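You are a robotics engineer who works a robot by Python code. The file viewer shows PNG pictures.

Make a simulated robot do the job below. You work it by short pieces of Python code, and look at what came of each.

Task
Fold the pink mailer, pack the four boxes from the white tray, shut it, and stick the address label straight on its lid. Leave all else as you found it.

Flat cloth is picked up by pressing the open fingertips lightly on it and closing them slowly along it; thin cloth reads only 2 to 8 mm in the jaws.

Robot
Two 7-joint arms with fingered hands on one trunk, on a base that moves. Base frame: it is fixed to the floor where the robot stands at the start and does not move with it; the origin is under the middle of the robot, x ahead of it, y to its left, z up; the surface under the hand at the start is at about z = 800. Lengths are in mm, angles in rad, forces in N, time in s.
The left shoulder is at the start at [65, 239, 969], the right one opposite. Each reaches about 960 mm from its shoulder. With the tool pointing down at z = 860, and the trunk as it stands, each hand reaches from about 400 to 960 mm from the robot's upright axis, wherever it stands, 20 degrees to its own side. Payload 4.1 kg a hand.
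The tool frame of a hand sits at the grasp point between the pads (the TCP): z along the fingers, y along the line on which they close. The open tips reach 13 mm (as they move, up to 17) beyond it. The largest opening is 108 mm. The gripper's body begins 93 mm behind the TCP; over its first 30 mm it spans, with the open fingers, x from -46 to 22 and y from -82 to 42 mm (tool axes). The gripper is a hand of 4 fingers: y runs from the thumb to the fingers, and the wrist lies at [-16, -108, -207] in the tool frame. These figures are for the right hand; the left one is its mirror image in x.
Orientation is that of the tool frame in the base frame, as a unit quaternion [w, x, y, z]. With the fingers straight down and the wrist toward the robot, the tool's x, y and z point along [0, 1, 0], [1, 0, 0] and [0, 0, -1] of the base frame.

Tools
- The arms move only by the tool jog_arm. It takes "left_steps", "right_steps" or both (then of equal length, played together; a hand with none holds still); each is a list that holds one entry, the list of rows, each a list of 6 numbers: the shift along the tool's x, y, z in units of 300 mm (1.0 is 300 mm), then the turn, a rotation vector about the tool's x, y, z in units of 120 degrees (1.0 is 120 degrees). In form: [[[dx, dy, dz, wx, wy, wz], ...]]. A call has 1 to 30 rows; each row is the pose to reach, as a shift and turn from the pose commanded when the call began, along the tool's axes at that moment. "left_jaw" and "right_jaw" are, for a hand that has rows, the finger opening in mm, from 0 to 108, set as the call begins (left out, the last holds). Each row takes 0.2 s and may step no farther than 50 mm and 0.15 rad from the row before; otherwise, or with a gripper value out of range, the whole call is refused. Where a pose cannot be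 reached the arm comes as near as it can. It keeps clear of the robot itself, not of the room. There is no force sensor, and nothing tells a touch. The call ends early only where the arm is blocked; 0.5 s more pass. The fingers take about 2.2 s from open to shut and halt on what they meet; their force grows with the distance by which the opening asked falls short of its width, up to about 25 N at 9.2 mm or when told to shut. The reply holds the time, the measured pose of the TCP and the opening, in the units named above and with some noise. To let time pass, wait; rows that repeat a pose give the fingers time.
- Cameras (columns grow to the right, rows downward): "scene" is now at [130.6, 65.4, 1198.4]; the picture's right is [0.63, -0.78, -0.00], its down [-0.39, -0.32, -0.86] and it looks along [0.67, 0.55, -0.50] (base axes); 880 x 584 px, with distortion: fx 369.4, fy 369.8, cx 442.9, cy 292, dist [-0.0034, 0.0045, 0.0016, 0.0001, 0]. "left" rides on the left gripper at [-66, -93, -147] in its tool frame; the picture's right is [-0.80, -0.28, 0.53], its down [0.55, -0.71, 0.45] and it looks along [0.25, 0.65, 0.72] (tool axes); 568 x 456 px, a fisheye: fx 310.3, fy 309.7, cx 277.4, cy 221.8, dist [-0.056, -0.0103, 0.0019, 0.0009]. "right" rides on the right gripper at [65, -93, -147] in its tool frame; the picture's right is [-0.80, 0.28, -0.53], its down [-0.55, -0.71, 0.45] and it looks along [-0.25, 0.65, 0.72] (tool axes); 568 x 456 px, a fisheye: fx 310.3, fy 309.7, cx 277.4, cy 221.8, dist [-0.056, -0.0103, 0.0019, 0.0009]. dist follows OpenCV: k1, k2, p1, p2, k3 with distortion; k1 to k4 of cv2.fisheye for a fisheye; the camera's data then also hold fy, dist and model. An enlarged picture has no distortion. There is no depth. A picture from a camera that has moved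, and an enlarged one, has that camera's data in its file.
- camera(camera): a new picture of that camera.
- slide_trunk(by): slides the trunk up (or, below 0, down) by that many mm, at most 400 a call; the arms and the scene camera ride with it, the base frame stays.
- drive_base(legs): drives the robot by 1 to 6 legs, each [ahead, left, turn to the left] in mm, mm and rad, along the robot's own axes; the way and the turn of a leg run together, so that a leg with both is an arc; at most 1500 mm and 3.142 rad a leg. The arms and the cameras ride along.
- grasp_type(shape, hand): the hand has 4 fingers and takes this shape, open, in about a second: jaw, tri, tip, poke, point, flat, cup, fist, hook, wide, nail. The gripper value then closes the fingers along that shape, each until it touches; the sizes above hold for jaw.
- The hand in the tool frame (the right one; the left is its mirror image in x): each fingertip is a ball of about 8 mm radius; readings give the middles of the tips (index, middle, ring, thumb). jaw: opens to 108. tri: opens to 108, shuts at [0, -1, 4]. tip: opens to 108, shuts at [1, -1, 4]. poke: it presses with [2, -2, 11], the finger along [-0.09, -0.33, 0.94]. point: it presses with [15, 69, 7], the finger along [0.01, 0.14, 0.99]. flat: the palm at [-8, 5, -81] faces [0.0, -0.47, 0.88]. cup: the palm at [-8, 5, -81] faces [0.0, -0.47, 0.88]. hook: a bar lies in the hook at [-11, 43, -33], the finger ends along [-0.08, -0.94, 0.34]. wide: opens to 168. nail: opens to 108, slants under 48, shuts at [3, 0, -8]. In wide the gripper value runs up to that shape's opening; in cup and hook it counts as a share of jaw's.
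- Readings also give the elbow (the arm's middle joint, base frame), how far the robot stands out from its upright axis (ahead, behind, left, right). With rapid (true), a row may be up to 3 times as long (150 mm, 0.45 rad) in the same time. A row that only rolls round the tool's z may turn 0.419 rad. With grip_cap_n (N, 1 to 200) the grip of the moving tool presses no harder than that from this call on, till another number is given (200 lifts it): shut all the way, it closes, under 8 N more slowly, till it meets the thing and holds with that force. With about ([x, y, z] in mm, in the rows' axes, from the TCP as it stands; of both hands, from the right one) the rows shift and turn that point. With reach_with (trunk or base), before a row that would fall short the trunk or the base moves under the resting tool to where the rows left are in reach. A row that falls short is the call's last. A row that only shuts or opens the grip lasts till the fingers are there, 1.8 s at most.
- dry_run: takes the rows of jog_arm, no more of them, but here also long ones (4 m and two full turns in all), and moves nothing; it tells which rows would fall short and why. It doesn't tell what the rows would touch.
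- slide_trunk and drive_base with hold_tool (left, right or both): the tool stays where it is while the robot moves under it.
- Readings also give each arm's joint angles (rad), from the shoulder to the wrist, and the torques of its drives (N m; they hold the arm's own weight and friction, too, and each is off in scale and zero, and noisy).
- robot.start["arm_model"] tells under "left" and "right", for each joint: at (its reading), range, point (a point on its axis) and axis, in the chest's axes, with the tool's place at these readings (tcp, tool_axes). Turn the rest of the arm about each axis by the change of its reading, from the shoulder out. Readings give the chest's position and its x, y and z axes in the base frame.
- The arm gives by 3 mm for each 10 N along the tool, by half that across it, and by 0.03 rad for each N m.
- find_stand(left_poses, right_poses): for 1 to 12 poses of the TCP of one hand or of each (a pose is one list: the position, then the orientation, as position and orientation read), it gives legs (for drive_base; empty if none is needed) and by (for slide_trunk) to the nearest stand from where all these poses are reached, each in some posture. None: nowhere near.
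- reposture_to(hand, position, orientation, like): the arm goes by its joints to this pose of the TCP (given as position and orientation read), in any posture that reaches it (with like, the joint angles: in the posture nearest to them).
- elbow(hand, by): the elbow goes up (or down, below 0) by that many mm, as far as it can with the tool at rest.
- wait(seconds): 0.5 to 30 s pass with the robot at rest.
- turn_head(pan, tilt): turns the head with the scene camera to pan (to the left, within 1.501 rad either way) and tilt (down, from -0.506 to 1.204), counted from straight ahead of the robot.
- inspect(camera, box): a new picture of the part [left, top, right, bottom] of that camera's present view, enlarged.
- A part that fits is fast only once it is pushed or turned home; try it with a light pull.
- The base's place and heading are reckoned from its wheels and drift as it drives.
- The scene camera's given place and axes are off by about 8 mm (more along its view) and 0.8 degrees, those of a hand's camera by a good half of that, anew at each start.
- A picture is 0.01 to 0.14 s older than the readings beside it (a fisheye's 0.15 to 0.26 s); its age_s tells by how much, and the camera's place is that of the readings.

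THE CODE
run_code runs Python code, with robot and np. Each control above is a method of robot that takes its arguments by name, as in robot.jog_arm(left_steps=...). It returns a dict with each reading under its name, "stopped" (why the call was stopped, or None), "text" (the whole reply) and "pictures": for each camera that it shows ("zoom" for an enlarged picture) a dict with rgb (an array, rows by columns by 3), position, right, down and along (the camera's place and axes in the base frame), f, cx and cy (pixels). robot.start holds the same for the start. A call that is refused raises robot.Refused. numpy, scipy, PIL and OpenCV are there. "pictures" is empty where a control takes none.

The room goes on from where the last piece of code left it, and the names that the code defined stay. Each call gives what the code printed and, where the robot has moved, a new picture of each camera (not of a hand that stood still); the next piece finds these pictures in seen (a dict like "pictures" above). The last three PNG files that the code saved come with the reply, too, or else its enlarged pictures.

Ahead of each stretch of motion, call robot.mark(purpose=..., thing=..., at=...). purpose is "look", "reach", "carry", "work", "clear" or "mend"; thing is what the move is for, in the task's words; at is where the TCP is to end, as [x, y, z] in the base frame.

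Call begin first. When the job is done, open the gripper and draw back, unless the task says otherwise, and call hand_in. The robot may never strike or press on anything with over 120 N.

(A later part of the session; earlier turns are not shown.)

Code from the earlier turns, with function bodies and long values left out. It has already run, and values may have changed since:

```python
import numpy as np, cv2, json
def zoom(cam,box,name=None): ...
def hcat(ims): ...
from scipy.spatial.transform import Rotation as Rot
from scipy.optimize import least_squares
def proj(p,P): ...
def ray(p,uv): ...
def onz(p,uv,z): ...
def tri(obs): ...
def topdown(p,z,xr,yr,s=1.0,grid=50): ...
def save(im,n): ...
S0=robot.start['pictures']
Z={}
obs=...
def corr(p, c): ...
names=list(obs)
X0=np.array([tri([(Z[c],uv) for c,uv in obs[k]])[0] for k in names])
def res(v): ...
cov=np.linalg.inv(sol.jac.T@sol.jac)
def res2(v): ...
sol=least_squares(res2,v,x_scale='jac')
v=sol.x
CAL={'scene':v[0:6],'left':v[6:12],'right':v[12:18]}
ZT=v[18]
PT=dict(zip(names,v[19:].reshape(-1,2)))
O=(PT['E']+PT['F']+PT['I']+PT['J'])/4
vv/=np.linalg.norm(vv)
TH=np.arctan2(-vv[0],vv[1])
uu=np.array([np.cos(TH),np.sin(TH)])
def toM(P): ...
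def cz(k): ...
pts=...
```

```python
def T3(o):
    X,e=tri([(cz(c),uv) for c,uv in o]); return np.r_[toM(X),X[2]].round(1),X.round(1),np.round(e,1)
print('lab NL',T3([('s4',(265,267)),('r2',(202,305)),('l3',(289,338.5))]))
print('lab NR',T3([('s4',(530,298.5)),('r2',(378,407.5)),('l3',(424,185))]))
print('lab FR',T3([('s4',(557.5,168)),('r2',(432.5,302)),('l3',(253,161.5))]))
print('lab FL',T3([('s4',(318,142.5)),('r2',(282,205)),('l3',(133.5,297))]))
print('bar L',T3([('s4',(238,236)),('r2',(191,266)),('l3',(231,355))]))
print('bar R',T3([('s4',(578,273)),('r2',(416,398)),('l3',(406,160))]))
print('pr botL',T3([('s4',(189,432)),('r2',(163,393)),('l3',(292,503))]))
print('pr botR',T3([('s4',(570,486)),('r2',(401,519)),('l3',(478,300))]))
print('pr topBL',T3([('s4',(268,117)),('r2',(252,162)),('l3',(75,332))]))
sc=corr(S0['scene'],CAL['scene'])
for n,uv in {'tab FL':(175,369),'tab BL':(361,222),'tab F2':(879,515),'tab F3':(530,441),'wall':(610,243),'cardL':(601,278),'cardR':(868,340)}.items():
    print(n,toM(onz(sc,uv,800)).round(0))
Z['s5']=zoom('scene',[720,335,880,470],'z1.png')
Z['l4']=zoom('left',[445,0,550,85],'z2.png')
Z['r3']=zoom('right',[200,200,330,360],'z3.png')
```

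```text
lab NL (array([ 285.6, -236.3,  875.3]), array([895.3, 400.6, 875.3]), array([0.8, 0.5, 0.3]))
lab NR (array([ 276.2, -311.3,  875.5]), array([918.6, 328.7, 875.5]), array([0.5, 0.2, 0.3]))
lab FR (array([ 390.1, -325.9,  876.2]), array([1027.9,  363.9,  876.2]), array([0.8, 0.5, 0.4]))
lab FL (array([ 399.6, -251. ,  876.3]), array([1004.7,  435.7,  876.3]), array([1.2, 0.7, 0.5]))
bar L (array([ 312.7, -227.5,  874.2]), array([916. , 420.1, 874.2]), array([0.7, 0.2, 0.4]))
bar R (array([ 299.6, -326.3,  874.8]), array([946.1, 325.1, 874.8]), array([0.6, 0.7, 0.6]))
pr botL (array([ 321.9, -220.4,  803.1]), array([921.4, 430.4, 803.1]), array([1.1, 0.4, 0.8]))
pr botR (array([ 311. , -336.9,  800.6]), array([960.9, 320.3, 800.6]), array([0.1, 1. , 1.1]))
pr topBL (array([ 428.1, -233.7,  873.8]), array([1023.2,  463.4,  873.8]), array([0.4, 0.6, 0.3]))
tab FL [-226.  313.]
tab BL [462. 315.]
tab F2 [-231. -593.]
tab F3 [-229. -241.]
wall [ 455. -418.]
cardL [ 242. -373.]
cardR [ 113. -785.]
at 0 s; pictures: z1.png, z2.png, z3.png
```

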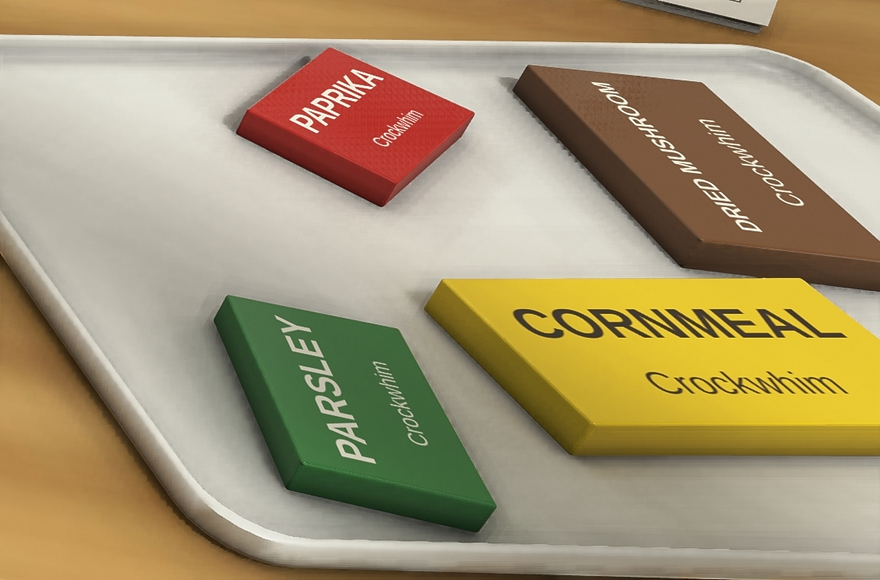

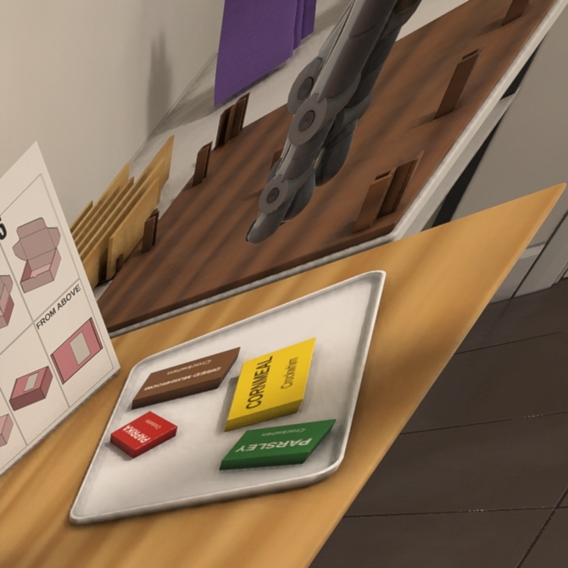

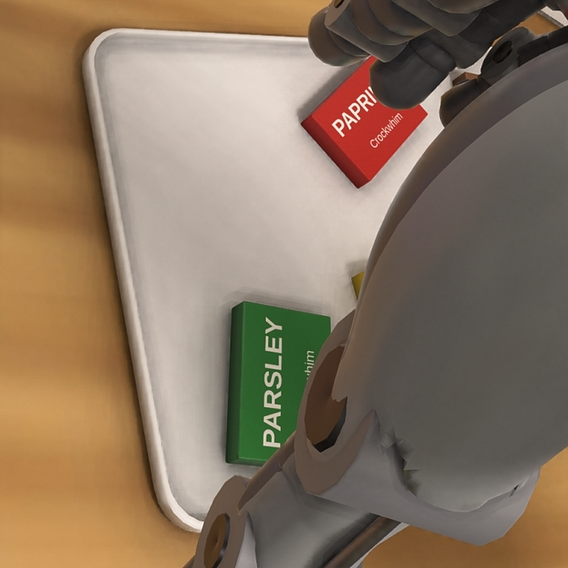

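```python
AM=robot.start['arm_model']
def fk(h,q,full=False):
    m=AM[h]; R=np.eye(3); t=np.zeros(3); pts=[]; axs=[]
    for i in range(7):
        p=np.array(m['point'][i]); a=np.array(m['axis'][i]); a=a/np.linalg.norm(a)
        pts.append(R@p+t); axs.append(R@a)
        Ri=Rot.from_rotvec(a*(q[i]-m['at'][i])).as_matrix()
        t=t+R@(p-Ri@p); R=R@Ri
    P=R@np.array(m['tcp'])+t; A=R@np.array(m['tool_axes']).T
    return (P,A,np.array(pts),np.array(axs)) if full else (P,A)
for h in ('left','right'):
    P,A,pts,axs=fk(h,robot.start[h+'_joint angles'],True)
    print(h,P,pts.round(0),np.linalg.norm(pts[3]-pts[1]),np.linalg.norm(pts[5]-pts[3]))
a=zoom('scene',[690,240,790,325])['rgb']; b=zoom('scene',[210,140,350,230])['rgb']
save(a,'z1.png'); save(b,'z2.png')
ims=[zoom('left',[255,340,335,410])['rgb'],zoom('left',[200,170,285,245])['rgb'],zoom('left',[478,0,520,45])['rgb']]
save(hcat(ims),'z3.png')
```

```text
left [358.37143693 522.14564702  99.98975543] [[ 67. 164.   1.]
 [ 62. 237.   2.]
 [ 54. 352.   4.]
 [ 52. 619.  37.]
 [111. 594. 126.]
 [249. 538. 306.]
 [282. 538. 263.]] 384.1652261550748 343.8622515349585
right [530.34441286  49.81145591  67.53407798] [[  67. -168.    0.]
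 [  87. -232.   29.]
 [ 185. -260.   83.]
 [ 416. -294.  218.]
 [ 452. -198.  258.]
 [ 421.   33.  274.]
 [ 455.   33.  230.]] 384.1821488419491 331.88065911731155
at 0 s; pictures: z1.png, z2.png, z3.png
```

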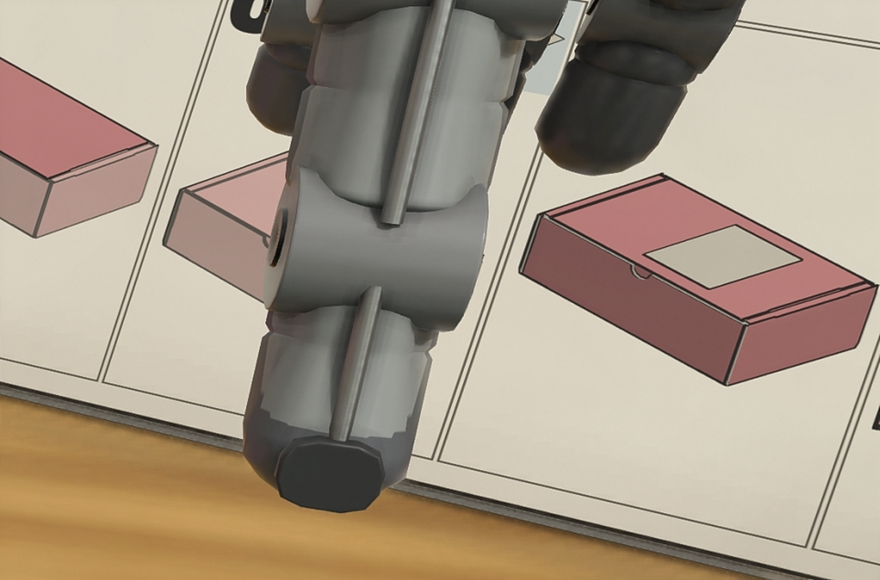

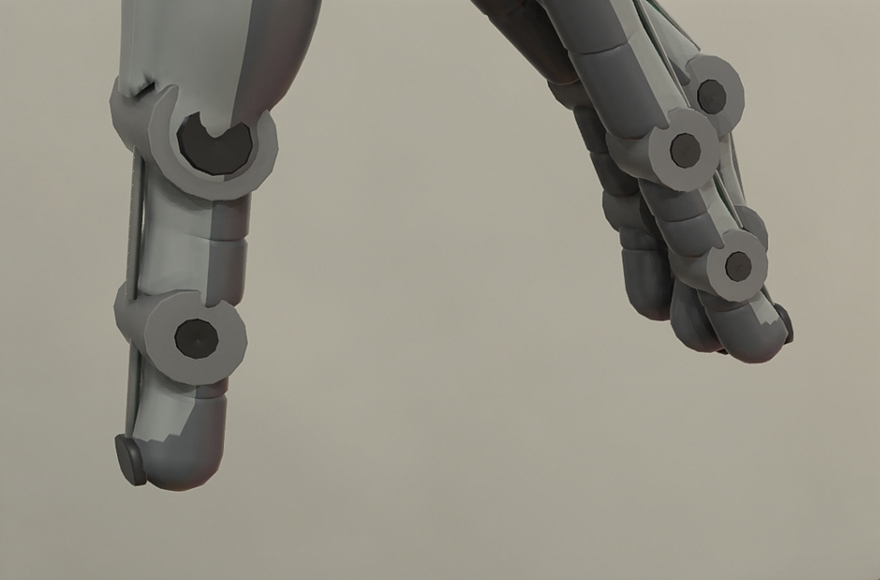

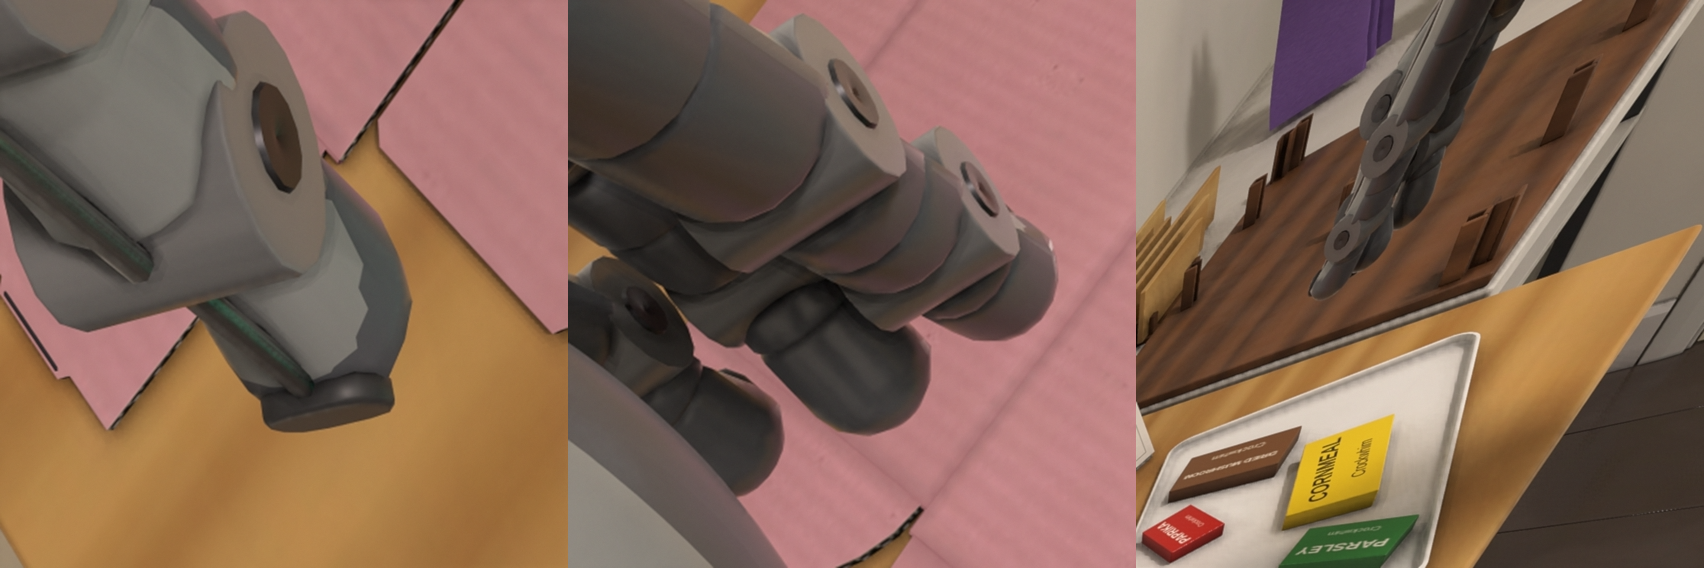

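```python
def Rz(a): return Rot.from_euler('z',a).as_matrix()
RD=np.array([[0,1,0],[1,0,0],[0,0,-1.]]).T
def ori(psi,tau=0,rho=0):
    # in mailer frame: psi heading of tool y, tau: wrist lowered to thumb side, rho: about tool y
    return Rz(np.radians(psi))@RD@Rot.from_euler('x',-tau,degrees=True).as_matrix()@Rot.from_euler('y',rho,degrees=True).as_matrix()
print(ori(0,30).round(2)@np.array([-16,-108,-207]), ori(0,0,30).round(2)@np.array([-16,-108,-207]))
def ik(h,P,A,q0,w=0.02,iters=100):
    lo,hi=np.array(AM[h]['range']).T; q=np.array(q0,float); mid=(lo+hi)/2
    for _ in range(iters):
        p,a,pts,axs=fk(h,q,True)
        e=np.r_[(P-p)/300,Rot.from_matrix(A@a.T).as_rotvec()]
        J=np.vstack([np.cross(axs,p-pts).T/300,axs.T])
        Jp=J.T@np.linalg.inv(J@J.T+1e-3*np.eye(6))
        g=-((q-mid)/((hi-lo)/2))**3*w
        dq=Jp@e+(np.eye(7)-np.linalg.pinv(J)@J)@g
        n=np.abs(dq).max()
        if n>0.25: dq*=0.25/n
        q=np.clip(q+dq,lo,hi)
    p,a,pts,axs=fk(h,q,True)
    return q,np.linalg.norm(P-p)+300*np.linalg.norm(Rot.from_matrix(A@a.T).as_rotvec()),np.min(np.minimum(q-lo,hi-q)),pts[3]
keys={'right':[('ear',(115,-175,810),(90,30)),('earup',(20,-118,865),(90,0,-35)),('fear',(-115,-175,810),(90,30)),('side',(0,-270,810),(90,30)),('roll',(0,-110,850),(90,0)),('box1',(-130,-540,815),(0,0)),('box2',(-10,-730,815),(0,0)),('place',(0,0,815),(0,0)),('label',(290,-275,876),(0,60)),('lab2',(-50,0,890),(0,60)),('tuck',(77,0,1080),(0,30))],
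'left':[('pin',(-30,20,815),(-45,10)),('side',(0,270,810),(-90,30)),('roll',(0,110,850),(-90,0)),('ear',(90,160,850),(-90,0))]}
for su,sv,zc in [(-620,-30,967),(-620,-30,1150),(-620,-30,1300),(-680,-30,1200)]:
    print('stand',su,sv,zc)
    for h in keys:
        q=robot.start[h+'_joint angles']
        for n,p,o in keys[h]:
            q1,e,m,el=ik(h,np.array(p)-[su,sv,zc],ori(*o),q,w=0.2)
            print('  ',h,n,round(e,1),round(m,2),q1.round(1),(el+[su,sv,zc]).round(0))
```

```text
[-197.46  -16.    126.09] [-108.   -117.42  172.09]
stand -620 -30 967
   right ear 713.5 0.0 [ 1.5  0.5 -2.6  0.3  1.   1.6 -3. ] [-157. -335.  935.]
   right earup 318.5 0.0 [ 1.3  1.  -1.   1.7 -1.6  0.9 -3. ] [-233. -507. 1004.]
   right fear 341.1 0.0 [ 0.6  0.5  0.1  1.7 -1.5  1.7 -3. ] [-308. -429.  709.]
   right side 482.1 0.0 [ 0.8  0.6  0.   1.  -1.4  1.8 -3. ] [-243. -442.  796.]
   right roll 324.0 0.0 [ 1.2  0.7 -0.6  1.3 -1.5  1.5 -3. ] [-184. -416.  915.]
   right box1 0.0 0.04 [ 0.8  2.  -1.   1.9 -1.3  0.6 -3. ] [-548. -625. 1118.]
   right box2 221.8 0.0 [ 0.6  1.5 -0.4  0.9 -1.4  1.1 -3. ] [-418. -634.  963.]
   right place 0.0 0.83 [ 1.9  0.6 -1.6  1.6 -1.8  1.2 -1.6] [-179. -320. 1135.]
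   right label 233.7 0.0 [ 1.2  0.9 -1.1  1.5 -2.9  0.8 -1.5] [-219. -487.  951.]
   right lab2 0.0 0.26 [ 2.4  0.1 -2.2  2.1 -2.4  1.7 -0.3] [-288.  -75. 1228.]
   right tuck 0.0 0.77 [ 2.2  0.7 -1.6  1.5 -2.   1.2 -1.7] [-243. -323. 1241.]
   left pin 138.7 0.0 [-1.1  2.6  0.9  2.1  0.5 -0.3  1.6] [-328.  439. 1161.]
   left side 0.0 0.42 [ 0.7  0.9 -0.1  1.5  2.1 -1.6 -1. ] [-312.  484.  836.]
   left roll 155.7 0.0 [-1.2  2.6  1.3  1.5  2.6 -0.9 -1. ] [-325.  435. 1160.]
   left ear 293.3 0.0 [-1.2  2.6  1.3  1.1  2.7 -1.2 -1.3] [-325.  435. 1160.]
stand -620 -30 1150
   right ear 961.5 0.0 [ 1.4  0.4 -2.6  0.5  1.4  2.  -3. ] [-164. -331. 1073.]
   right earup 0.0 0.31 [ 1.8  0.9 -2.1  1.8 -2.5  0.1 -2.6] [-200. -418. 1293.]
   right fear 502.7 0.0 [ 0.4  0.5 -0.1  1.4 -1.5  1.5 -3. ] [-370. -428.  847.]
   right side 683.1 0.0 [ 0.8  0.5 -0.2  0.5 -1.4  1.7 -3. ] [-237. -415.  966.]
   right roll 394.2 0.0 [ 1.   0.6 -0.8  1.2 -1.5  1.3 -3. ] [-212. -421. 1017.]
   right box1 0.0 0.39 [ 0.6  1.8 -1.1  1.8 -1.8  0.4 -2.6] [-492. -646. 1217.]
   right box2 279.7 0.0 [ 0.5  1.2 -0.3  0.8 -1.5  0.9 -3. ] [-412. -616. 1048.]
   right place 0.0 0.71 [ 1.7  0.5 -1.8  1.6 -2.2  1.1 -1.4] [-149. -289. 1208.]
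   right label 151.1 0.0 [ 1.6  0.3 -2.6  1.1 -2.9  1.1 -0.1] [-147. -257. 1158.]
   right lab2 0.0 0.13 [ 2.  -0.3 -2.4  1.8 -2.4  1.9 -0.1] [-246.  -12. 1232.]
   right tuck 0.0 0.53 [ 2.   0.6 -1.7  1.7 -2.3  1.2 -1.3] [-195. -303. 1358.]
   left pin 372.2 0.0 [-1.2  2.6  0.8  1.9 -0.6 -0.4  2.5] [-324.  445. 1330.]
   left side 0.0 0.43 [ 0.6  0.8 -0.2  1.3  2.  -1.6 -1.3] [-327.  448.  947.]
   left roll 326.8 0.0 [-1.2  2.6  1.2  1.6  2.7 -0.6 -1.3] [-324.  437. 1339.]
   left ear 434.5 0.0 [-1.2  2.6  1.2  1.3  2.8 -0.9 -1.5] [-324.  437. 1339.]
stand -620 -30 1300
   right ear 1056.9 0.0 [ 1.2  0.4 -2.6  0.4  1.4  2.  -3. ] [-186. -319. 1157.]
   right earup 0.0 0.14 [ 1.4  0.8 -1.9  1.6 -2.7  0.2 -2.8] [-186. -431. 1290.]
   right fear 0.0 0.18 [ 1.2  0.8 -2.1  1.3 -2.7 -0.8 -2.5] [-215. -469. 1234.]
   right side 1001.8 0.0 [ 1.   0.4 -2.6  0.3  1.4  2.  -2.9] [-230. -358. 1094.]
   right roll 499.8 0.0 [ 0.9  0.5 -0.9  0.9 -1.5  1.1 -3. ] [-227. -378. 1107.]
   right box1 0.0 0.56 [ 0.5  1.5 -1.2  1.6 -2.3  0.3 -2.3] [-447. -641. 1268.]
   right box2 528.8 0.0 [ 0.7  1.  -1.8  0.2  0.2  0.7 -3. ] [-342. -555. 1140.]
   right place 0.0 0.49 [ 1.4  0.3 -1.8  1.3 -2.4  1.  -1.4] [-154. -260. 1245.]
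   right label 210.8 0.0 [ 1.   0.1 -2.6  0.1 -2.9  0.8 -0.1] [-231. -229. 1077.]
   right lab2 0.0 0.02 [ 1.6 -0.3 -2.5  1.5 -2.7  1.9 -0.3] [-228.  -47. 1229.]
   right tuck 0.0 0.3 [ 1.9  0.5 -1.9  1.7 -2.6  1.3 -1.1] [-162. -261. 1429.]
   left pin 0.0 0.74 [ 0.5  0.6 -1.   1.8  0.4 -0.8  0.4] [-353.  380. 1018.]
   left side 0.0 0.35 [ 0.7  0.5 -0.1  0.7  1.7 -1.7 -1.8] [-286.  373. 1070.]
   left roll 0.0 0.9 [ 0.8  0.7 -0.9  1.5  1.5 -1.1 -0.9] [-272.  399. 1109.]
   left ear 0.0 0.72 [ 0.9  0.5 -0.7  1.   1.6 -1.3 -1.2] [-225.  334. 1123.]
stand -680 -30 1200
   right ear 1010.1 0.0 [ 1.3  0.4 -2.6  0.5  1.4  2.  -3. ] [-226. -318. 1109.]
   right earup 0.0 0.29 [ 1.7  0.7 -2.1  1.5 -2.6 -0.  -2.6] [-234. -382. 1300.]
   right fear 596.3 0.0 [ 0.6  0.4 -0.2  1.  -1.5  1.5 -3. ] [-372. -400.  923.]
   right side 956.3 0.0 [ 1.2  0.5 -2.6  0.4  1.5  2.  -3. ] [-252. -362. 1064.]
   right roll 507.9 0.0 [ 1.1  0.4 -0.8  0.7 -1.5  1.3 -3. ] [-245. -348. 1070.]
   right box1 0.0 0.36 [ 0.8  1.6 -1.4  1.6 -1.8  0.4 -2.6] [-488. -637. 1225.]
   right box2 472.8 0.0 [ 0.9  1.1 -2.2  0.2  0.4  0.8 -3. ] [-365. -556. 1099.]
   right place 0.0 0.72 [ 1.6  0.4 -1.8  1.3 -2.1  0.9 -1.6] [-207. -272. 1211.]
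   right label 185.0 0.0 [ 1.2  0.1 -2.6  0.  -2.9  0.6 -0.2] [-263. -230. 1018.]
   right lab2 0.0 0.11 [ 1.8 -0.2 -2.5  1.6 -2.6  1.8 -0.3] [-269.  -55. 1232.]
   right tuck 0.0 0.46 [ 1.9  0.5 -1.8  1.5 -2.4  1.1 -1.4] [-234. -286. 1365.]
   left pin 495.0 0.0 [-1.2  2.6  0.8  1.7 -0.9 -0.3  2.8] [-384.  444. 1380.]
   left side 0.0 0.29 [ 0.8  0.6 -0.1  0.7  1.7 -1.7 -1.7] [-301.  370. 1026.]
   left roll 466.2 0.0 [-1.2  2.6  1.2  1.4  2.8 -0.7 -1.4] [-384.  437. 1389.]
   left ear 579.7 0.0 [-1.2  2.6  1.2  1.1  2.9 -0.9 -1.6] [-384.  437. 1390.]
at 0 s; pictures: none, as the robot has not moved
```

```python
rng=np.random.default_rng(0)
def ik_all(h,P,A,n=14):
    lo,hi=np.array(AM[h]['range']).T; out=[]
    for i in range(n):
        q0=np.array([rng.uniform(0.3,1.8),rng.uniform(0.3,1.2),rng.uniform(-1.8,0.3),1.4,rng.uniform(-2.5,2.5),rng.uniform(-1.5,1.5),rng.uniform(-2.5,2.5)])
        q,e,m,el=ik(h,P,A,q0,w=0.25,iters=45)
        if e<3 and not any(np.abs(q-o[0]).max()<0.5 for o in out): out.append((q,m,el))
    return sorted(out,key=lambda o:-o[1])
import time
t=time.time()
su,sv,zc=-620,-30,1150
for h in keys:
    for n,p,o in keys[h]:
        print(h,n)
        for q,m,el in ik_all(h,np.array(p)-[su,sv,zc],ori(*o),8)[:4]: print('    ',round(m,2),q.round(1),(el+[su,sv,zc]).round(0))
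print(time.time()-t)
```

```text
right ear
     0.51 [ 0.9  0.4 -0.3  0.8  1.8 -1.5 -1.4] [-209. -372.  983.]
     0.38 [ 1.1  0.5 -1.4  0.4 -0.3  1.4  1.2] [-195. -377. 1016.]
right earup
     0.79 [ 0.8  0.8 -0.8  1.7 -1.9  0.9  2.2] [-271. -498.  999.]
     0.49 [ 1.3  1.  -1.7  2.   0.5 -0.4  0.2] [-234. -510. 1161.]
     0.47 [ 1.6  1.  -2.1  1.9 -0.2 -0.2  1.1] [-215. -476. 1228.]
     0.44 [ 0.8  0.8 -0.9  2.1  0.9 -0.9 -0.5] [-282. -500.  985.]
right fear
     0.84 [ 0.7  1.1 -1.2  1.7 -0.6  0.8  1.4] [-350. -576. 1020.]
     0.55 [ 0.3  0.8 -0.4  2.   1.9 -1.1 -1. ] [-403. -530.  906.]
right side
     0.87 [ 0.9  1.  -1.3  1.1 -0.3  1.1  1.2] [-294. -543. 1039.]
     0.56 [ 0.6  0.7 -0.3  1.4  1.9 -1.4 -1.2] [-326. -499.  932.]
     0.1 [ 1.5  0.9 -2.1  1.1 -2.8 -1.2 -2.2] [-212. -479. 1181.]
right roll
     0.87 [ 1.1  0.8 -1.1  1.3 -1.3  1.1  2.1] [-213. -458. 1067.]
     0.77 [ 1.   0.8 -0.9  1.7  1.6 -1.2 -0.6] [-226. -461. 1035.]
right box1
     0.41 [ 0.7  1.8 -1.5  2.1  0.3 -0.4  1.5] [-496. -645. 1225.]
     0.39 [ 0.   1.7 -0.6  2.1  0.6 -0.5  1.1] [-526. -654. 1178.]
     0.38 [ 0.6  1.8 -1.1  1.8 -1.8  0.4 -2.6] [-492. -646. 1216.]
     0.37 [-0.2  1.3 -0.1  2.1  0.8 -0.9  0.7] [-570. -640. 1043.]
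right box2
     1.19 [ 0.4  1.3 -0.4  1.3  1.4 -0.8 -0.1] [-439. -630. 1067.]
     0.84 [ 0.9  1.5 -1.6  1.  -0.4  0.5  2.2] [-401. -629. 1159.]
     0.56 [ 0.5  0.7  0.5  1.2  0.7 -1.4 -0.5] [-354. -517.  927.]
right place
     0.6 [ 1.8  0.4 -2.   1.6 -2.1  0.9 -1.3] [-155. -252. 1251.]
     0.45 [ 1.1  0.4 -1.3  1.8  0.5 -1.6  1.6] [-194. -345.  998.]
     0.29 [ 0.7  0.1 -0.8  1.7  0.  -1.7  1. ] [-289. -254.  864.]
right label
     0.53 [ 0.8  0.6 -0.7  1.2  2.3  0.6 -1.4] [-246. -431.  964.]
     0.51 [ 0.8  0.6 -0.9  0.8 -1.4 -0.5  2.5] [-244. -413.  953.]
     0.36 [ 0.7 -0.   0.3  1.  -0.3  0.   0.2] [-274. -229.  880.]
     0.34 [ 0.7 -0.1  0.3  1.1  0.3 -0.1 -0.5] [-276. -224.  878.]
right lab2
     0.5 [ 0.2  0.1 -0.9  1.8 -1.3 -1.   1.3] [-445. -280.  780.]
     0.34 [ 0.3  0.2 -0.9  2.2  2.1  1.2 -2.1] [-401. -322.  799.]
     0.13 [ 2.  -0.3 -2.4  1.8 -2.4  1.9 -0.1] [-246.  -13. 1231.]
right tuck
     0.34 [ 1.3  0.5 -1.1  1.9  0.3 -1.7  1.5] [-159. -339. 1107.]
     0.29 [ 1.   0.1 -0.7  1.8 -0.2 -1.7  0.9] [-204. -238.  965.]
left pin
     0.57 [ 1.4  0.9 -1.6  1.8 -2.3  0.5 -2.3] [-209.  411. 1159.]
     0.43 [ 0.8  0.8 -1.1  2.1  0.6 -0.9  0.7] [-287.  428.  969.]
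     0.0 [ 2.   0.5 -2.5  2.   2.9  0.6 -0.5] [-178.  202. 1327.]
left side
     0.7 [ 0.8  1.  -1.2  1.  -0.3  1.3  1.1] [-303.  486. 1038.]
     0.44 [ 0.6  0.8 -0.2  1.3  2.  -1.6 -1.3] [-327.  449.  948.]
left roll
     1.05 [ 1.2  0.9 -1.4  1.4 -1.   1.   1.9] [-230.  435. 1116.]
     0.76 [ 1.   0.9 -0.9  1.8  1.7 -1.2 -0.7] [-249.  437. 1050.]
     0.03 [ 2.   0.6 -2.5  1.4 -2.7 -0.7 -1.9] [-182.  257. 1325.]
left ear
     0.83 [ 1.2  0.8 -1.4  0.9 -0.9  1.2  1.7] [-202.  388. 1102.]
     0.67 [ 1.1  0.8 -0.8  1.3  1.7 -1.3 -1. ] [-215.  391. 1056.]
     0.27 [ 1.7 -0.1  2.3  1.3  1.9  1.7  0.6] [-166.   83. 1157.]
     0.05 [ 1.8  0.6 -2.5  1.  -2.8 -1.  -1.8] [-162.  260. 1260.]
6.348964691162109
at 0 s; pictures: none, as the robot has not moved
```

```python
Z['r4']=zoom('right',[15,365,175,456]); Z['l5']=zoom('left',[480,260,568,440])
save(hcat([Z['r4']['rgb'],Z['l5']['rgb']]),'z1.png')
for uv in [(250,494),(297,574),(205,388),(300,584),(600,583)]:
    d=ray(sc,uv); c=sc['position']
    for vq in (290,):
        m0=toM(c); dm=np.array([d[:2]@uu,d[:2]@vv]); s=(vq-m0[1])/dm[1]
        print(uv,(m0+s*dm).round(0),(c[2]+s*d[2]).round(0))
```

```text
(250, 494) [-219.  290.] 457.0
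(297, 574) [-198.  290.] 60.0
(205, 388) [-211.  290.] 749.0
(300, 584) [-201.  290.] 12.0
(600, 583) [-1534.   290.] 3335.0
at 0 s; pictures: z1.png
```

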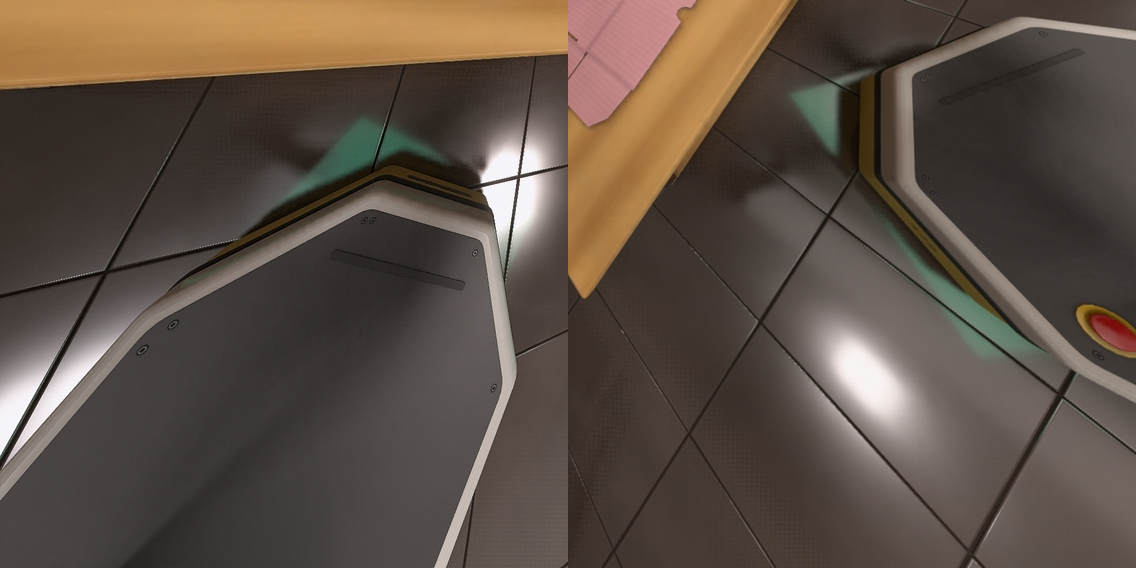

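```python
print(T3([('r4',(368,220)),('l5',(362,185))])[1:])
print(T3([('r4',(474,253)),('l5',(357,78))])[1:])
print(T3([('r4',(393,166)),('l5',(293,171))])[1:])
su,sv,zc=-600,0,1100
for h,n,p,o in [('left','prefront',(-170,60,900),(0,30)),('left','front',(-150,60,812),(0,30)),('left','front2',(-150,60,812),(-20,30)),('left','frontup',(-60,60,860),(0,0)),('left','ear',(120,175,812),(-80,30)),('left','side',(0,268,812),(-90,30)),('right','prepin',(20,-40,900),(90,0)),('right','pin',(20,-40,815),(90,0))]:
    print(h,n)
    for q,m,el in ik_all(h,np.array(p)-[su,sv,zc],ori(*o),12)[:4]: print('    ',round(m,2),q.round(2),(el+[su,sv,zc]).round(0))
```

```text
(array([  36. ,   74.8, -430.4]), array([55.3, 55.3]))
(array([ 181.4, -137.9, -203.5]), array([66.2, 66.2]))
(array([  54.5,  104.2, -979.1]), array([71., 71.]))
left prefront
     0.01 [ 0.06 -0.14 -0.92  2.5  -0.87 -1.64  0.37] [-491.  159.  727.]
left front
     0.17 [-0.05  0.09 -0.92  2.34 -0.82 -1.38  0.69] [-531.  246.  717.]
     0.15 [ 2.    0.04 -2.23  2.37 -2.46  1.79 -0.12] [-175.   71. 1223.]
left front2
     0.04 [ 0.13  0.49 -0.98  2.48 -0.45 -1.28  0.82] [-462.  393.  757.]
left frontup
     0.47 [ 1.7   0.82 -1.64  2.05 -2.13  1.26 -1.4 ] [-167.  374. 1216.]
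     0.17 [ 1.2   0.8  -1.33  2.34  0.68 -1.67  1.75] [-182.  417. 1047.]
left ear
     0.89 [ 0.96  0.81 -1.09  0.92 -0.51  1.07  1.45] [-222.  446.  979.]
     0.69 [ 0.77  0.6  -0.26  1.26  1.78 -1.32 -1.09] [-239.  409.  907.]
     0.24 [ 1.55  0.78 -2.16  0.92 -2.62 -1.07 -2.  ] [-160.  384. 1146.]
left side
     0.84 [ 0.85  1.14 -1.21  1.25 -0.36  1.17  1.25] [-301.  540. 1020.]
     0.53 [ 0.54  0.83 -0.18  1.51  2.02 -1.48 -1.17] [-324.  497.  902.]
right prepin
     0.83 [ 1.61  0.86 -1.74  1.43 -0.7   0.81  2.05] [-170. -401. 1181.]
     0.74 [ 1.2   0.77 -0.94  1.77  1.69 -1.2  -0.41] [-176. -414. 1054.]
     0.73 [ 1.31  0.79 -1.19  1.37 -1.17  1.1   2.27] [-169. -408. 1085.]
     0.06 [ 2.19  0.48 -2.5   1.45 -2.66 -0.71 -1.71] [-192. -222. 1341.]
right pin
     0.93 [ 1.38  0.79 -1.58  1.36 -0.91  0.81  2.07] [-165. -402. 1100.]
     0.77 [ 1.08  0.72 -0.99  1.74  1.58 -1.12 -0.48] [-187. -409. 1004.]
     0.07 [ 2.04  0.43 -2.49  1.41 -2.61 -0.63 -1.82] [-161. -218. 1283.]
at 0 s; pictures: none, as the robot has not moved
```

```python
print(T3([('r4',(368,220)),('l5',(357,78))])[1:])
print(T3([('r4',(474,253)),('l5',(475,34))])[1:])
print(T3([('r4',(158,337)),('l5',(362,185))])[1:])
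print(T3([('r4',(393,166)),('l5',(296,78))])[1:])
for su,sv,zc in [(-640,0,1150),(-600,0,1250),(-640,0,1230)]:
  print(su,sv,zc)
  for h,n,p,o in [('left','prefront',(-170,40,880),(0,25)),('left','front',(-150,40,812),(0,25)),('left','frontup',(-60,40,860),(0,5)),('left','ear',(120,175,812),(-75,25)),('left','side',(0,268,812),(-90,25)),('right','pin',(20,-40,815),(90,0))]:
    print(h,n)
    for q,m,el in [s for s in ik_all(h,np.array(p)-[su,sv,zc],ori(*o),12) if s[0][5]<0][:2]: print('    ',round(m,2),q.round(2),(el+[su,sv,zc]).round(0))
```

```text
(array([241.7,  99. , 265.3]), array([1.1, 1.1]))
(array([238.7, -84.7, 269.1]), array([1., 1.]))
(array([107.1, 233.8, 266.3]), array([1.6, 1.6]))
(array([277.1, 114.2,  61.7]), array([0.9, 0.9]))
-640 0 1150
left prefront
     0.2 [ 0.09 -0.01 -0.88  2.32 -0.72 -1.57  0.61] [-516.  209.  772.]
left front
     0.34 [ 0.07  0.13 -0.9   2.17 -0.7  -1.4   0.83] [-524.  262.  771.]
left frontup
     0.34 [ 1.08  0.69 -1.36  2.17  0.44 -1.61  1.68] [-227.  394. 1039.]
     0.17 [ 0.52  0.1  -0.66  2.04 -0.12 -1.83  0.77] [-355.  239.  830.]
left ear
     0.69 [ 0.83  0.48 -0.22  1.04  1.58 -1.31 -1.15] [-256.  363.  955.]
     0.26 [ 1.48  0.62 -2.21  0.66 -2.6  -1.06 -1.92] [-183.  341. 1150.]
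left side
     0.5 [ 0.64  0.75 -0.28  1.3   1.9  -1.5  -1.27] [-327.  466.  954.]
     0.08 [ 1.49  0.9  -2.2   1.01 -2.78 -1.2  -2.14] [-224.  432. 1187.]
right pin
     0.96 [ 1.12  0.65 -1.09  1.51  1.65 -1.04 -0.65] [-215. -382. 1052.]
-600 0 1250
left prefront
     0.33 [-0.13  0.14 -0.97  2.19 -0.85 -1.28  0.86] [-567.  264.  869.]
left front
     0.52 [-0.12  0.2  -0.95  1.99 -0.87 -1.13  1.06] [-560.  288.  871.]
left frontup
     0.37 [ 0.59  0.47 -1.13  2.06  0.02 -1.64  1.34] [-297.  363.  970.]
left ear
     0.79 [ 0.7   0.46 -0.29  1.03  1.63 -1.21 -1.29] [-251.  368. 1014.]
     0.29 [ 1.32  0.58 -2.18  0.64 -2.57 -1.02 -2.07] [-153.  344. 1186.]
left side
     0.56 [ 0.5   0.7  -0.3   1.27  1.85 -1.45 -1.43] [-323.  458. 1011.]
     0.11 [ 1.32  0.84 -2.18  0.96 -2.75 -1.16 -2.29] [-186.  431. 1221.]
right pin
     0.98 [ 0.89  0.58 -1.03  1.54  1.43 -1.02 -0.67] [-214. -380. 1067.]
     0.09 [ 1.73  0.32 -2.47  1.19 -2.59 -0.56 -1.96] [-129. -212. 1306.]
-640 0 1230
left prefront
     0.34 [-0.02  0.11 -0.91  2.17 -0.75 -1.34  0.81] [-559.  255.  847.]
left front
     0.53 [-0.01  0.19 -0.91  1.99 -0.77 -1.18  1.01] [-555.  285.  850.]
left frontup
     0.39 [ 0.64  0.45 -1.05  1.99  0.08 -1.62  1.27] [-318.  352.  960.]
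left ear
     0.71 [ 0.86  0.39 -0.17  0.75  1.55 -1.3  -1.4 ] [-246.  330. 1033.]
     0.21 [ 1.26  0.44 -2.15  0.25 -2.65 -1.2  -1.89] [-192.  297. 1128.]
left side
     0.5 [ 0.63  0.66 -0.29  1.11  1.84 -1.5  -1.46] [-323.  438. 1011.]
     0.13 [ 1.33  0.77 -2.2   0.78 -2.73 -1.27 -2.21] [-213.  406. 1194.]
right pin
     0.88 [ 0.92  0.5  -0.92  1.38  1.45 -1.13 -0.77] [-240. -351. 1050.]
     0.07 [ 1.73  0.29 -2.49  1.04 -2.65 -0.68 -1.86] [-169. -202. 1281.]
at 0 s; pictures: none, as the robot has not moved
```

```python
def quat(A): q=Rot.from_matrix(A).as_quat(); return [float(q[3]),float(q[0]),float(q[1]),float(q[2])]
def mat(q): return Rot.from_quat([q[1],q[2],q[3],q[0]]).as_matrix()
def M2B(p): return np.r_[O+p[0]*uu+p[1]*vv,p[2]]
def B2M(P): return np.r_[toM(P),P[2]]
SU=-600
stand=M2B([SU,0,0]); print(stand,TH)
def bp(p): return (Rz(-0.001)@np.array([p[0]-SU,p[1],p[2]])+[0.6,-1.7,0]).tolist()
pL=(-200,50,905); pR=(15,-90,935)
robot.mark(purpose='reach',thing='pink mailer',at=M2B(pR).tolist())
r=robot.slide_trunk(by=260); print(r['stopped'],r['chest position'])
qR=ik('right',np.array(pR)-[SU,0,1230],ori(90,0),[0.9,0.6,-1,1.5,1.45,-1.05,-0.7],w=0.1)[0]
qL=ik('left',np.array(pL)-[SU,0,1230],ori(0,25),[-0.1,0.15,-0.95,2.1,-0.85,-1.3,0.9],w=0.1)[0]
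print(qR.round(2),qL.round(2))
try:
    r=robot.reposture_to(hand='right',position=bp(pR),orientation=quat(ori(90,0)),like=qR.tolist()); print(r['text'])
    robot.mark(purpose='reach',thing='pink mailer',at=M2B(pL).tolist())
    r=robot.reposture_to(hand='left',position=bp(pL),orientation=quat(ori(0,25)),like=qL.tolist()); print(r['text'])
except robot.Refused as e: print('refused',e)
```

```text
[ -6.88607499 238.72224394   0.        ] 0.4383424596654202
None [3.3, 2.9, 1227.3]
[ 1.01  0.81 -0.94  1.78  1.61 -1.14 -0.56] [-0.18  0.09 -1.01  2.34 -0.89 -1.37  0.72]
time: 9.0
left_position: [366.2, 527.9, 1322.8]
left_orientation: [0.0, 0.707, 0.707, -0.002]
left_gripper_width: 107.7
left_shape: jaw
left_fingertips: [[-9.1, 61.1, 3.8], [10.1, 61.5, 4.0], [28.0, 62.1, -0.5], [6.5, -60.2, 1.4]]
left_joint angles: [-0.25, 1.58, 1.239, 2.112, 1.81, -1.841, 0.539]
left_joint torques: [6.02, 20.82, 9.69, -3.15, -0.94, 0.86, 0.27]
left_elbow: [58.2, 621.7, 1264.8]
right_position: [616.4, -91.9, 934.4]
right_orientation: [0.002, -0.002, 1.0, -0.002]
right_gripper_width: 107.8
right_shape: jaw
right_fingertips: [[9.2, 61.0, 4.1], [-10.1, 61.2, 3.7], [-27.0, 62.4, -0.3], [-7.1, -61.2, 1.9]]
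right_joint angles: [0.995, 0.817, -0.915, 1.803, 1.6, -1.157, -0.55]
right_joint torques: [18.17, 11.11, 12.18, 3.89, -0.5, 1.05, 0.12]
right_elbow: [387.0, -446.5, 1125.1]
trunk travel left (down, up): [-735.0, 205.0]
robot x, y, heading: [0.6, -1.7, -0.001]
stands out: [681.0, 289.0, 695.0, 523.0]
chest position: [3.5, 2.7, 1229.0]
chest axes: [[1.0, 0.0, -0.0031], [0.0, 1.0, -0.0013], [0.0031, 0.0013, 1.0]]
head pan, tilt: [0.684, 0.522]
time: 13.8
left_position: [401.4, 48.5, 904.9]
left_orientation: [0.151, 0.69, 0.691, 0.154]
left_gripper_width: 107.7
left_shape: jaw
left_fingertips: [[-9.1, 61.1, 3.8], [10.1, 61.5, 4.0], [28.0, 62.1, -0.5], [6.5, -60.2, 1.4]]
left_joint angles: [0.461, 0.456, -1.52, 2.402, -0.672, -1.953, 1.388]
left_joint torques: [12.6, 1.15, 5.83, 6.89, -1.41, 0.33, 0.25]
left_elbow: [253.7, 365.4, 913.5]
right_position: [616.2, -93.5, 935.3]
right_orientation: [-0.001, -0.001, 1.0, 0.003]
right_gripper_width: 107.8
right_shape: jaw
right_fingertips: [[9.2, 61.0, 4.1], [-10.1, 61.2, 3.7], [-27.0, 62.4, -0.3], [-7.1, -61.2, 1.9]]
right_joint angles: [0.995, 0.817, -0.913, 1.801, 1.609, -1.157, -0.552]
right_joint torques: [18.39, 10.98, 11.89, 3.63, -0.48, 0.95, 0.01]
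right_elbow: [387.0, -446.5, 1125.1]
trunk travel left (down, up): [-735.0, 205.0]
robot x, y, heading: [0.6, -1.7, -0.001]
stands out: [682.0, 289.0, 436.0, 525.0]
chest position: [4.0, -0.2, 1229.4]
chest axes: [[1.0, 0.0, -0.0035], [0.0, 1.0, 0.0004], [0.0035, -0.0004, 1.0]]
head pan, tilt: [0.684, 0.522]
at 14 s; pictures: scene, right, left
```

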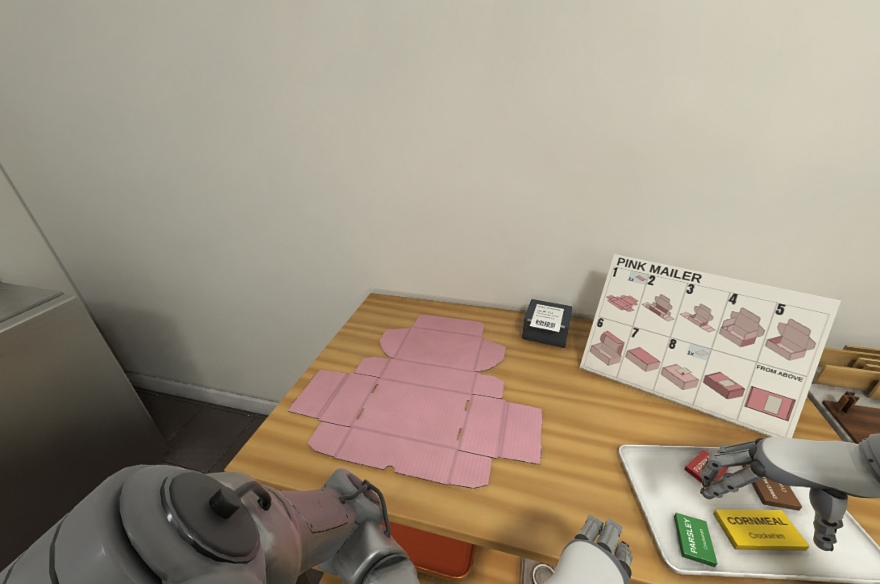

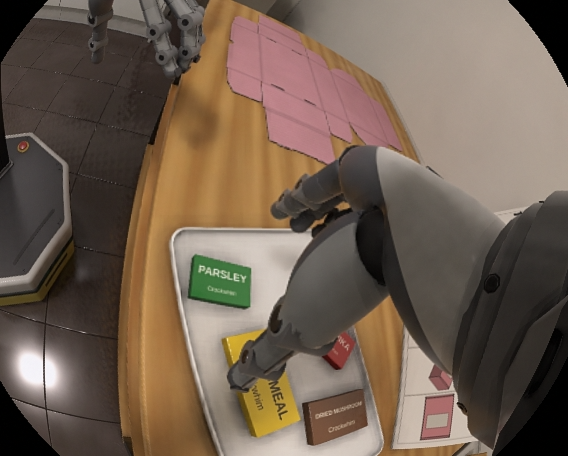

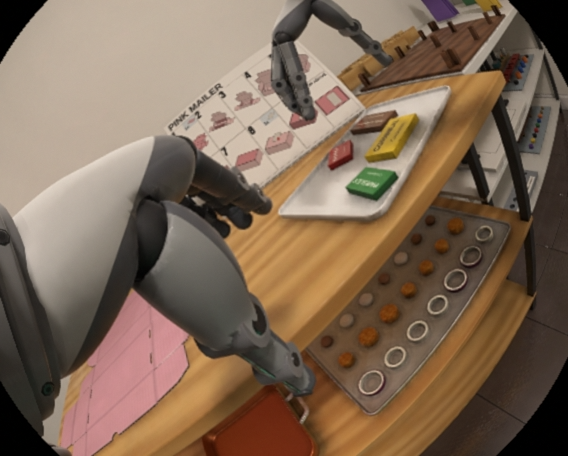

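```python
sc1=corr(seen['scene'],CAL['scene'])
print('cabinet',toM(onz(sc1,(165,440),0)).round(0), toM(onz(sc1,(75,293),900)).round(0))
Z['s6']=zoom('scene',[655,440,845,580],'z1.png')
Z['r5']=zoom('right',[175,240,385,456],'z2.png')
Z['l6']=zoom('left',[315,95,430,210],'z3.png')
Z['s7']=zoom('scene',[280,305,560,495])
Z['r6']=zoom('right',[215,5,410,170])
r=robot.camera(camera='scene'); print(r.keys())
```

```text
cabinet [ 230. 1352.] [ 114. 1124.]
dict_keys(['stopped', 'text', 'taken', 'pictures'])
at 14 s; pictures: z1.png, z2.png, z3.png
```

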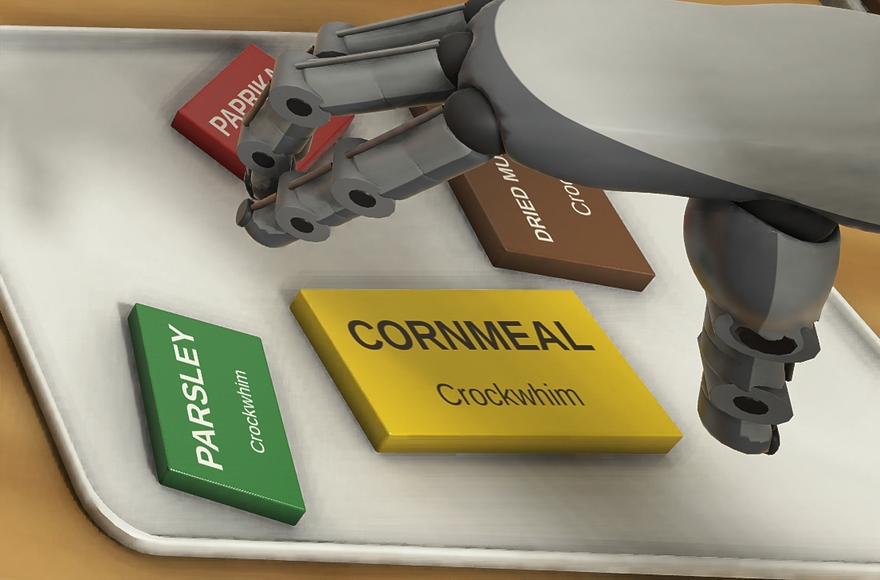

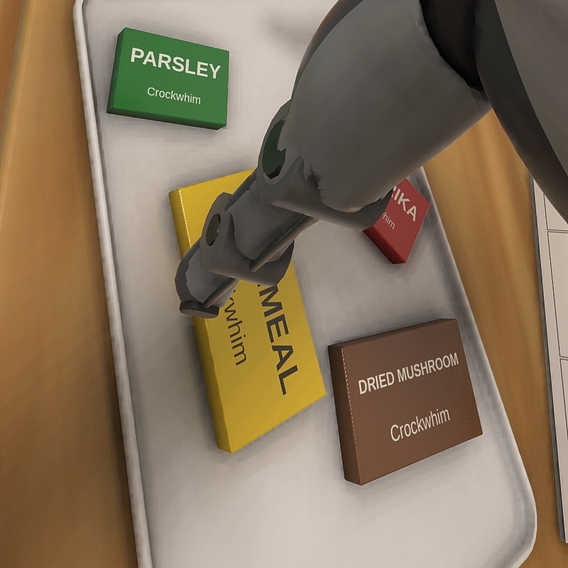

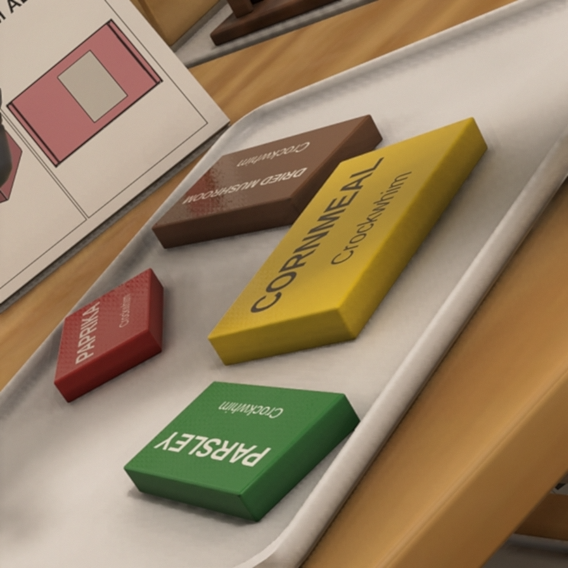

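```python
bo={'parsley':{'TL':[('s6',(168,470)),('r5',(124,28)),('l6',(242,496)),('s5',(301,461))],'TR':[('s6',(137,304)),('r5',(229,54)),('l6',(124,467)),('s5',(228,296))],'BR':[('s6',(259,337)),('r5',(227,124)),('l6',(213,382)),('s5',(398,328))],'BL':[('s6',(305,511)),('r5',(114,108)),('l6',(344,393)),('s5',(496,507))],'bot':[('s6',(160,484)),('l6',(256,521)),('s5',(287,488))]},
'cornmeal':{'TL':[('s6',(301,290)),('l6',(208,337)),('s5',(442,279))],'TR':[('s6',(574,290)),('r5',(326,394)),('l6',(342,161)),('s5',(804,279))],'BR':[('s6',(683,435)),('r5',(231,452)),('l6',(472,117))],'BL':[('s6',(393,436)),('r5',(178,189)),('l6',(339,309)),('s5',(592,425))],'bot':[('s6',(381,451)),('l6',(354,338)),('s5',(574,455))]},
'mushroom':{'TL':[('s6',(505,250)),('r5',(343,345)),('l6',(291,198)),('s5',(702,241))],'TR':[('r5',(456,319)),('l6',(153,228)),('s5',(529,66))],'BR':[('r5',(483,433)),('l6',(221,156)),('s5',(700,83))],'BL':[('s6',(655,275)),('r5',(360,485)),('l6',(370,115))],'bot':[('r5',(328,345)),('s6',(495,266)),('s5',(684,267))]},
'paprika':{'TL':[('s5',(251,108)),('s6',(180,108)),('l6',(55,381))],'TR':[('s5',(330,48)),('s6',(252,44)),('l6',(64,320))],'BR':[('s5',(474,112)),('l6',(150,268)),('r5',(430,206))],'BL':[('s5',(395,178)),('l6',(148,325)),('r5',(405,262))],'bot':[('s5',(236,131)),('s6',(171,124)),('l6',(68,402))]}}
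BOX0={}
for b in bo:
    BOX0[b]={}
    for k,o in bo[b].items():
        m,X,e=T3(o); BOX0[b][k]=m; print(b,k,m,e)
robot.mark(purpose='reach',thing='pink mailer',at=M2B(pR).tolist())
# one arc: chord = leg turned by half the turn
dth=TH+0.001; ch=stand[:2]-[0.6,-1.7]
leg=(Rz(-dth/2)[:2,:2]@ch)*(dth/2)/np.sin(dth/2); print(leg)
r=robot.drive_base(legs=[[float(leg[0]),float(leg[1]),float(dth)]]); print(r['text'])
r=robot.turn_head(pan=0.0,tilt=0.9); print(r['text'])
```

```text
parsley TL [-186.4 -496.7  819.3] [4.  6.1 1.2 3.5]
parsley TR [-122.3 -502.3  818.4] [4.  6.5 0.5 2.8]
parsley BR [-126.4 -544.4  820. ] [4.4 6.2 0.5 2.6]
parsley BL [-189.6 -540.2  819.9] [4.  5.8 0.6 2.7]
parsley bot [-178.6 -500.2  803.5] [0.3 0.9 0.7]
cornmeal TL [ -94.8 -570.1  817.4] [0.3 1.4 1.1]
cornmeal TR [ -79.3 -669.7  823.1] [5.4 7.3 0.4 2.7]
cornmeal BR [-132.5 -681.3  823.7] [6.  6.  1.3]
cornmeal BL [-155.8 -578.3  821.9] [4.7 6.3 1.  3.3]
cornmeal bot [-145.9 -584.8  803.2] [0.1 0.7 0.8]
mushroom TL [ -65.1 -652.4  821. ] [4.9 6.5 0.7 2.5]
mushroom TR [  18.7 -647.6  820.8] [5.9 1.3 4.7]
mushroom BR [  20.8 -699.4  821.7] [6.3 1.9 4.5]
mushroom BL [ -64.2 -705.8  821. ] [6.2 7.  1. ]
mushroom bot [ -66.1 -652.1  810.6] [7.2 5.1 2.5]
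paprika TL [ -14.6 -548.1  815.2] [0.7 0.5 1.2]
paprika TR [  29.3 -589.8  816.2] [0.7 0.2 0.6]
paprika BR [ -27.8 -598.5  837.5] [ 2.5 11.3 13.7]
paprika BL [   9.1 -615.5  786. ] [9.1 7.  3.2]
paprika bot [ -15.4 -547.   804.5] [0.8 0.3 1.2]
[ 45.44857882 238.18699301]
time: 16.0
left_position: [336.2, 453.0, 905.2]
left_orientation: [0.117, 0.524, 0.824, 0.182]
left_gripper_width: 107.7
left_shape: jaw
left_fingertips: [[-9.1, 61.1, 3.8], [10.1, 61.5, 4.0], [28.0, 62.1, -0.5], [6.5, -60.2, 1.4]]
left_joint angles: [0.459, 0.457, -1.518, 2.402, -0.675, -1.948, 1.393]
left_joint torques: [11.8, 2.08, 6.1, 7.33, -1.45, 0.41, 0.31]
left_elbow: [64.9, 679.1, 913.5]
right_position: [589.9, 413.7, 934.9]
right_orientation: [-0.002, -0.217, 0.976, 0.001]
right_gripper_width: 107.8
right_shape: jaw
right_fingertips: [[9.2, 61.0, 4.1], [-10.1, 61.2, 3.7], [-27.0, 62.4, -0.3], [-7.1, -61.2, 1.9]]
right_joint angles: [0.995, 0.817, -0.913, 1.801, 1.609, -1.157, -0.552]
right_joint torques: [18.33, 11.5, 10.99, 4.31, -0.52, 1.01, 0.13]
right_elbow: [529.9, -6.2, 1121.2]
trunk travel left (down, up): [-736.0, 204.0]
robot x, y, heading: [-9.7, 233.8, 0.433]
stands out: [682.0, 289.0, 438.0, 524.0]
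chest position: [-4.7, 242.9, 1229.0]
chest axes: [[0.9077, 0.4196, -0.0036], [-0.4196, 0.9077, -0.0006], [0.003, 0.0021, 1.0]]
head pan, tilt: [0.684, 0.522]
time: 17.4
left_position: [335.2, 451.2, 906.0]
left_orientation: [0.117, 0.524, 0.824, 0.182]
left_gripper_width: 107.7
left_shape: jaw
left_fingertips: [[-9.1, 61.1, 3.8], [10.1, 61.5, 4.0], [28.0, 62.1, -0.5], [6.5, -60.2, 1.4]]
left_joint angles: [0.459, 0.456, -1.52, 2.402, -0.675, -1.948, 1.393]
left_joint torques: [12.79, 2.35, 7.14, 7.25, -1.31, 0.33, 0.34]
left_elbow: [66.1, 678.0, 911.3]
right_position: [590.6, 412.5, 934.1]
right_orientation: [-0.001, -0.216, 0.976, 0.003]
right_gripper_width: 107.8
right_shape: jaw
right_fingertips: [[9.2, 61.0, 4.1], [-10.1, 61.2, 3.7], [-27.0, 62.4, -0.3], [-7.1, -61.2, 1.9]]
right_joint angles: [0.995, 0.817, -0.913, 1.801, 1.609, -1.157, -0.552]
right_joint torques: [18.77, 10.46, 11.67, 4.15, -0.53, 1.04, 0.08]
right_elbow: [529.9, -6.2, 1121.2]
trunk travel left (down, up): [-736.0, 204.0]
robot x, y, heading: [-9.7, 233.5, 0.433]
stands out: [682.0, 289.0, 437.0, 525.0]
chest position: [-4.0, 240.2, 1229.0]
chest axes: [[0.908, 0.4191, -0.0035], [-0.4191, 0.908, 0.0004], [0.0034, 0.0011, 1.0]]
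head pan, tilt: [0.0, 0.901]
at 17 s; pictures: scene, right, left
```

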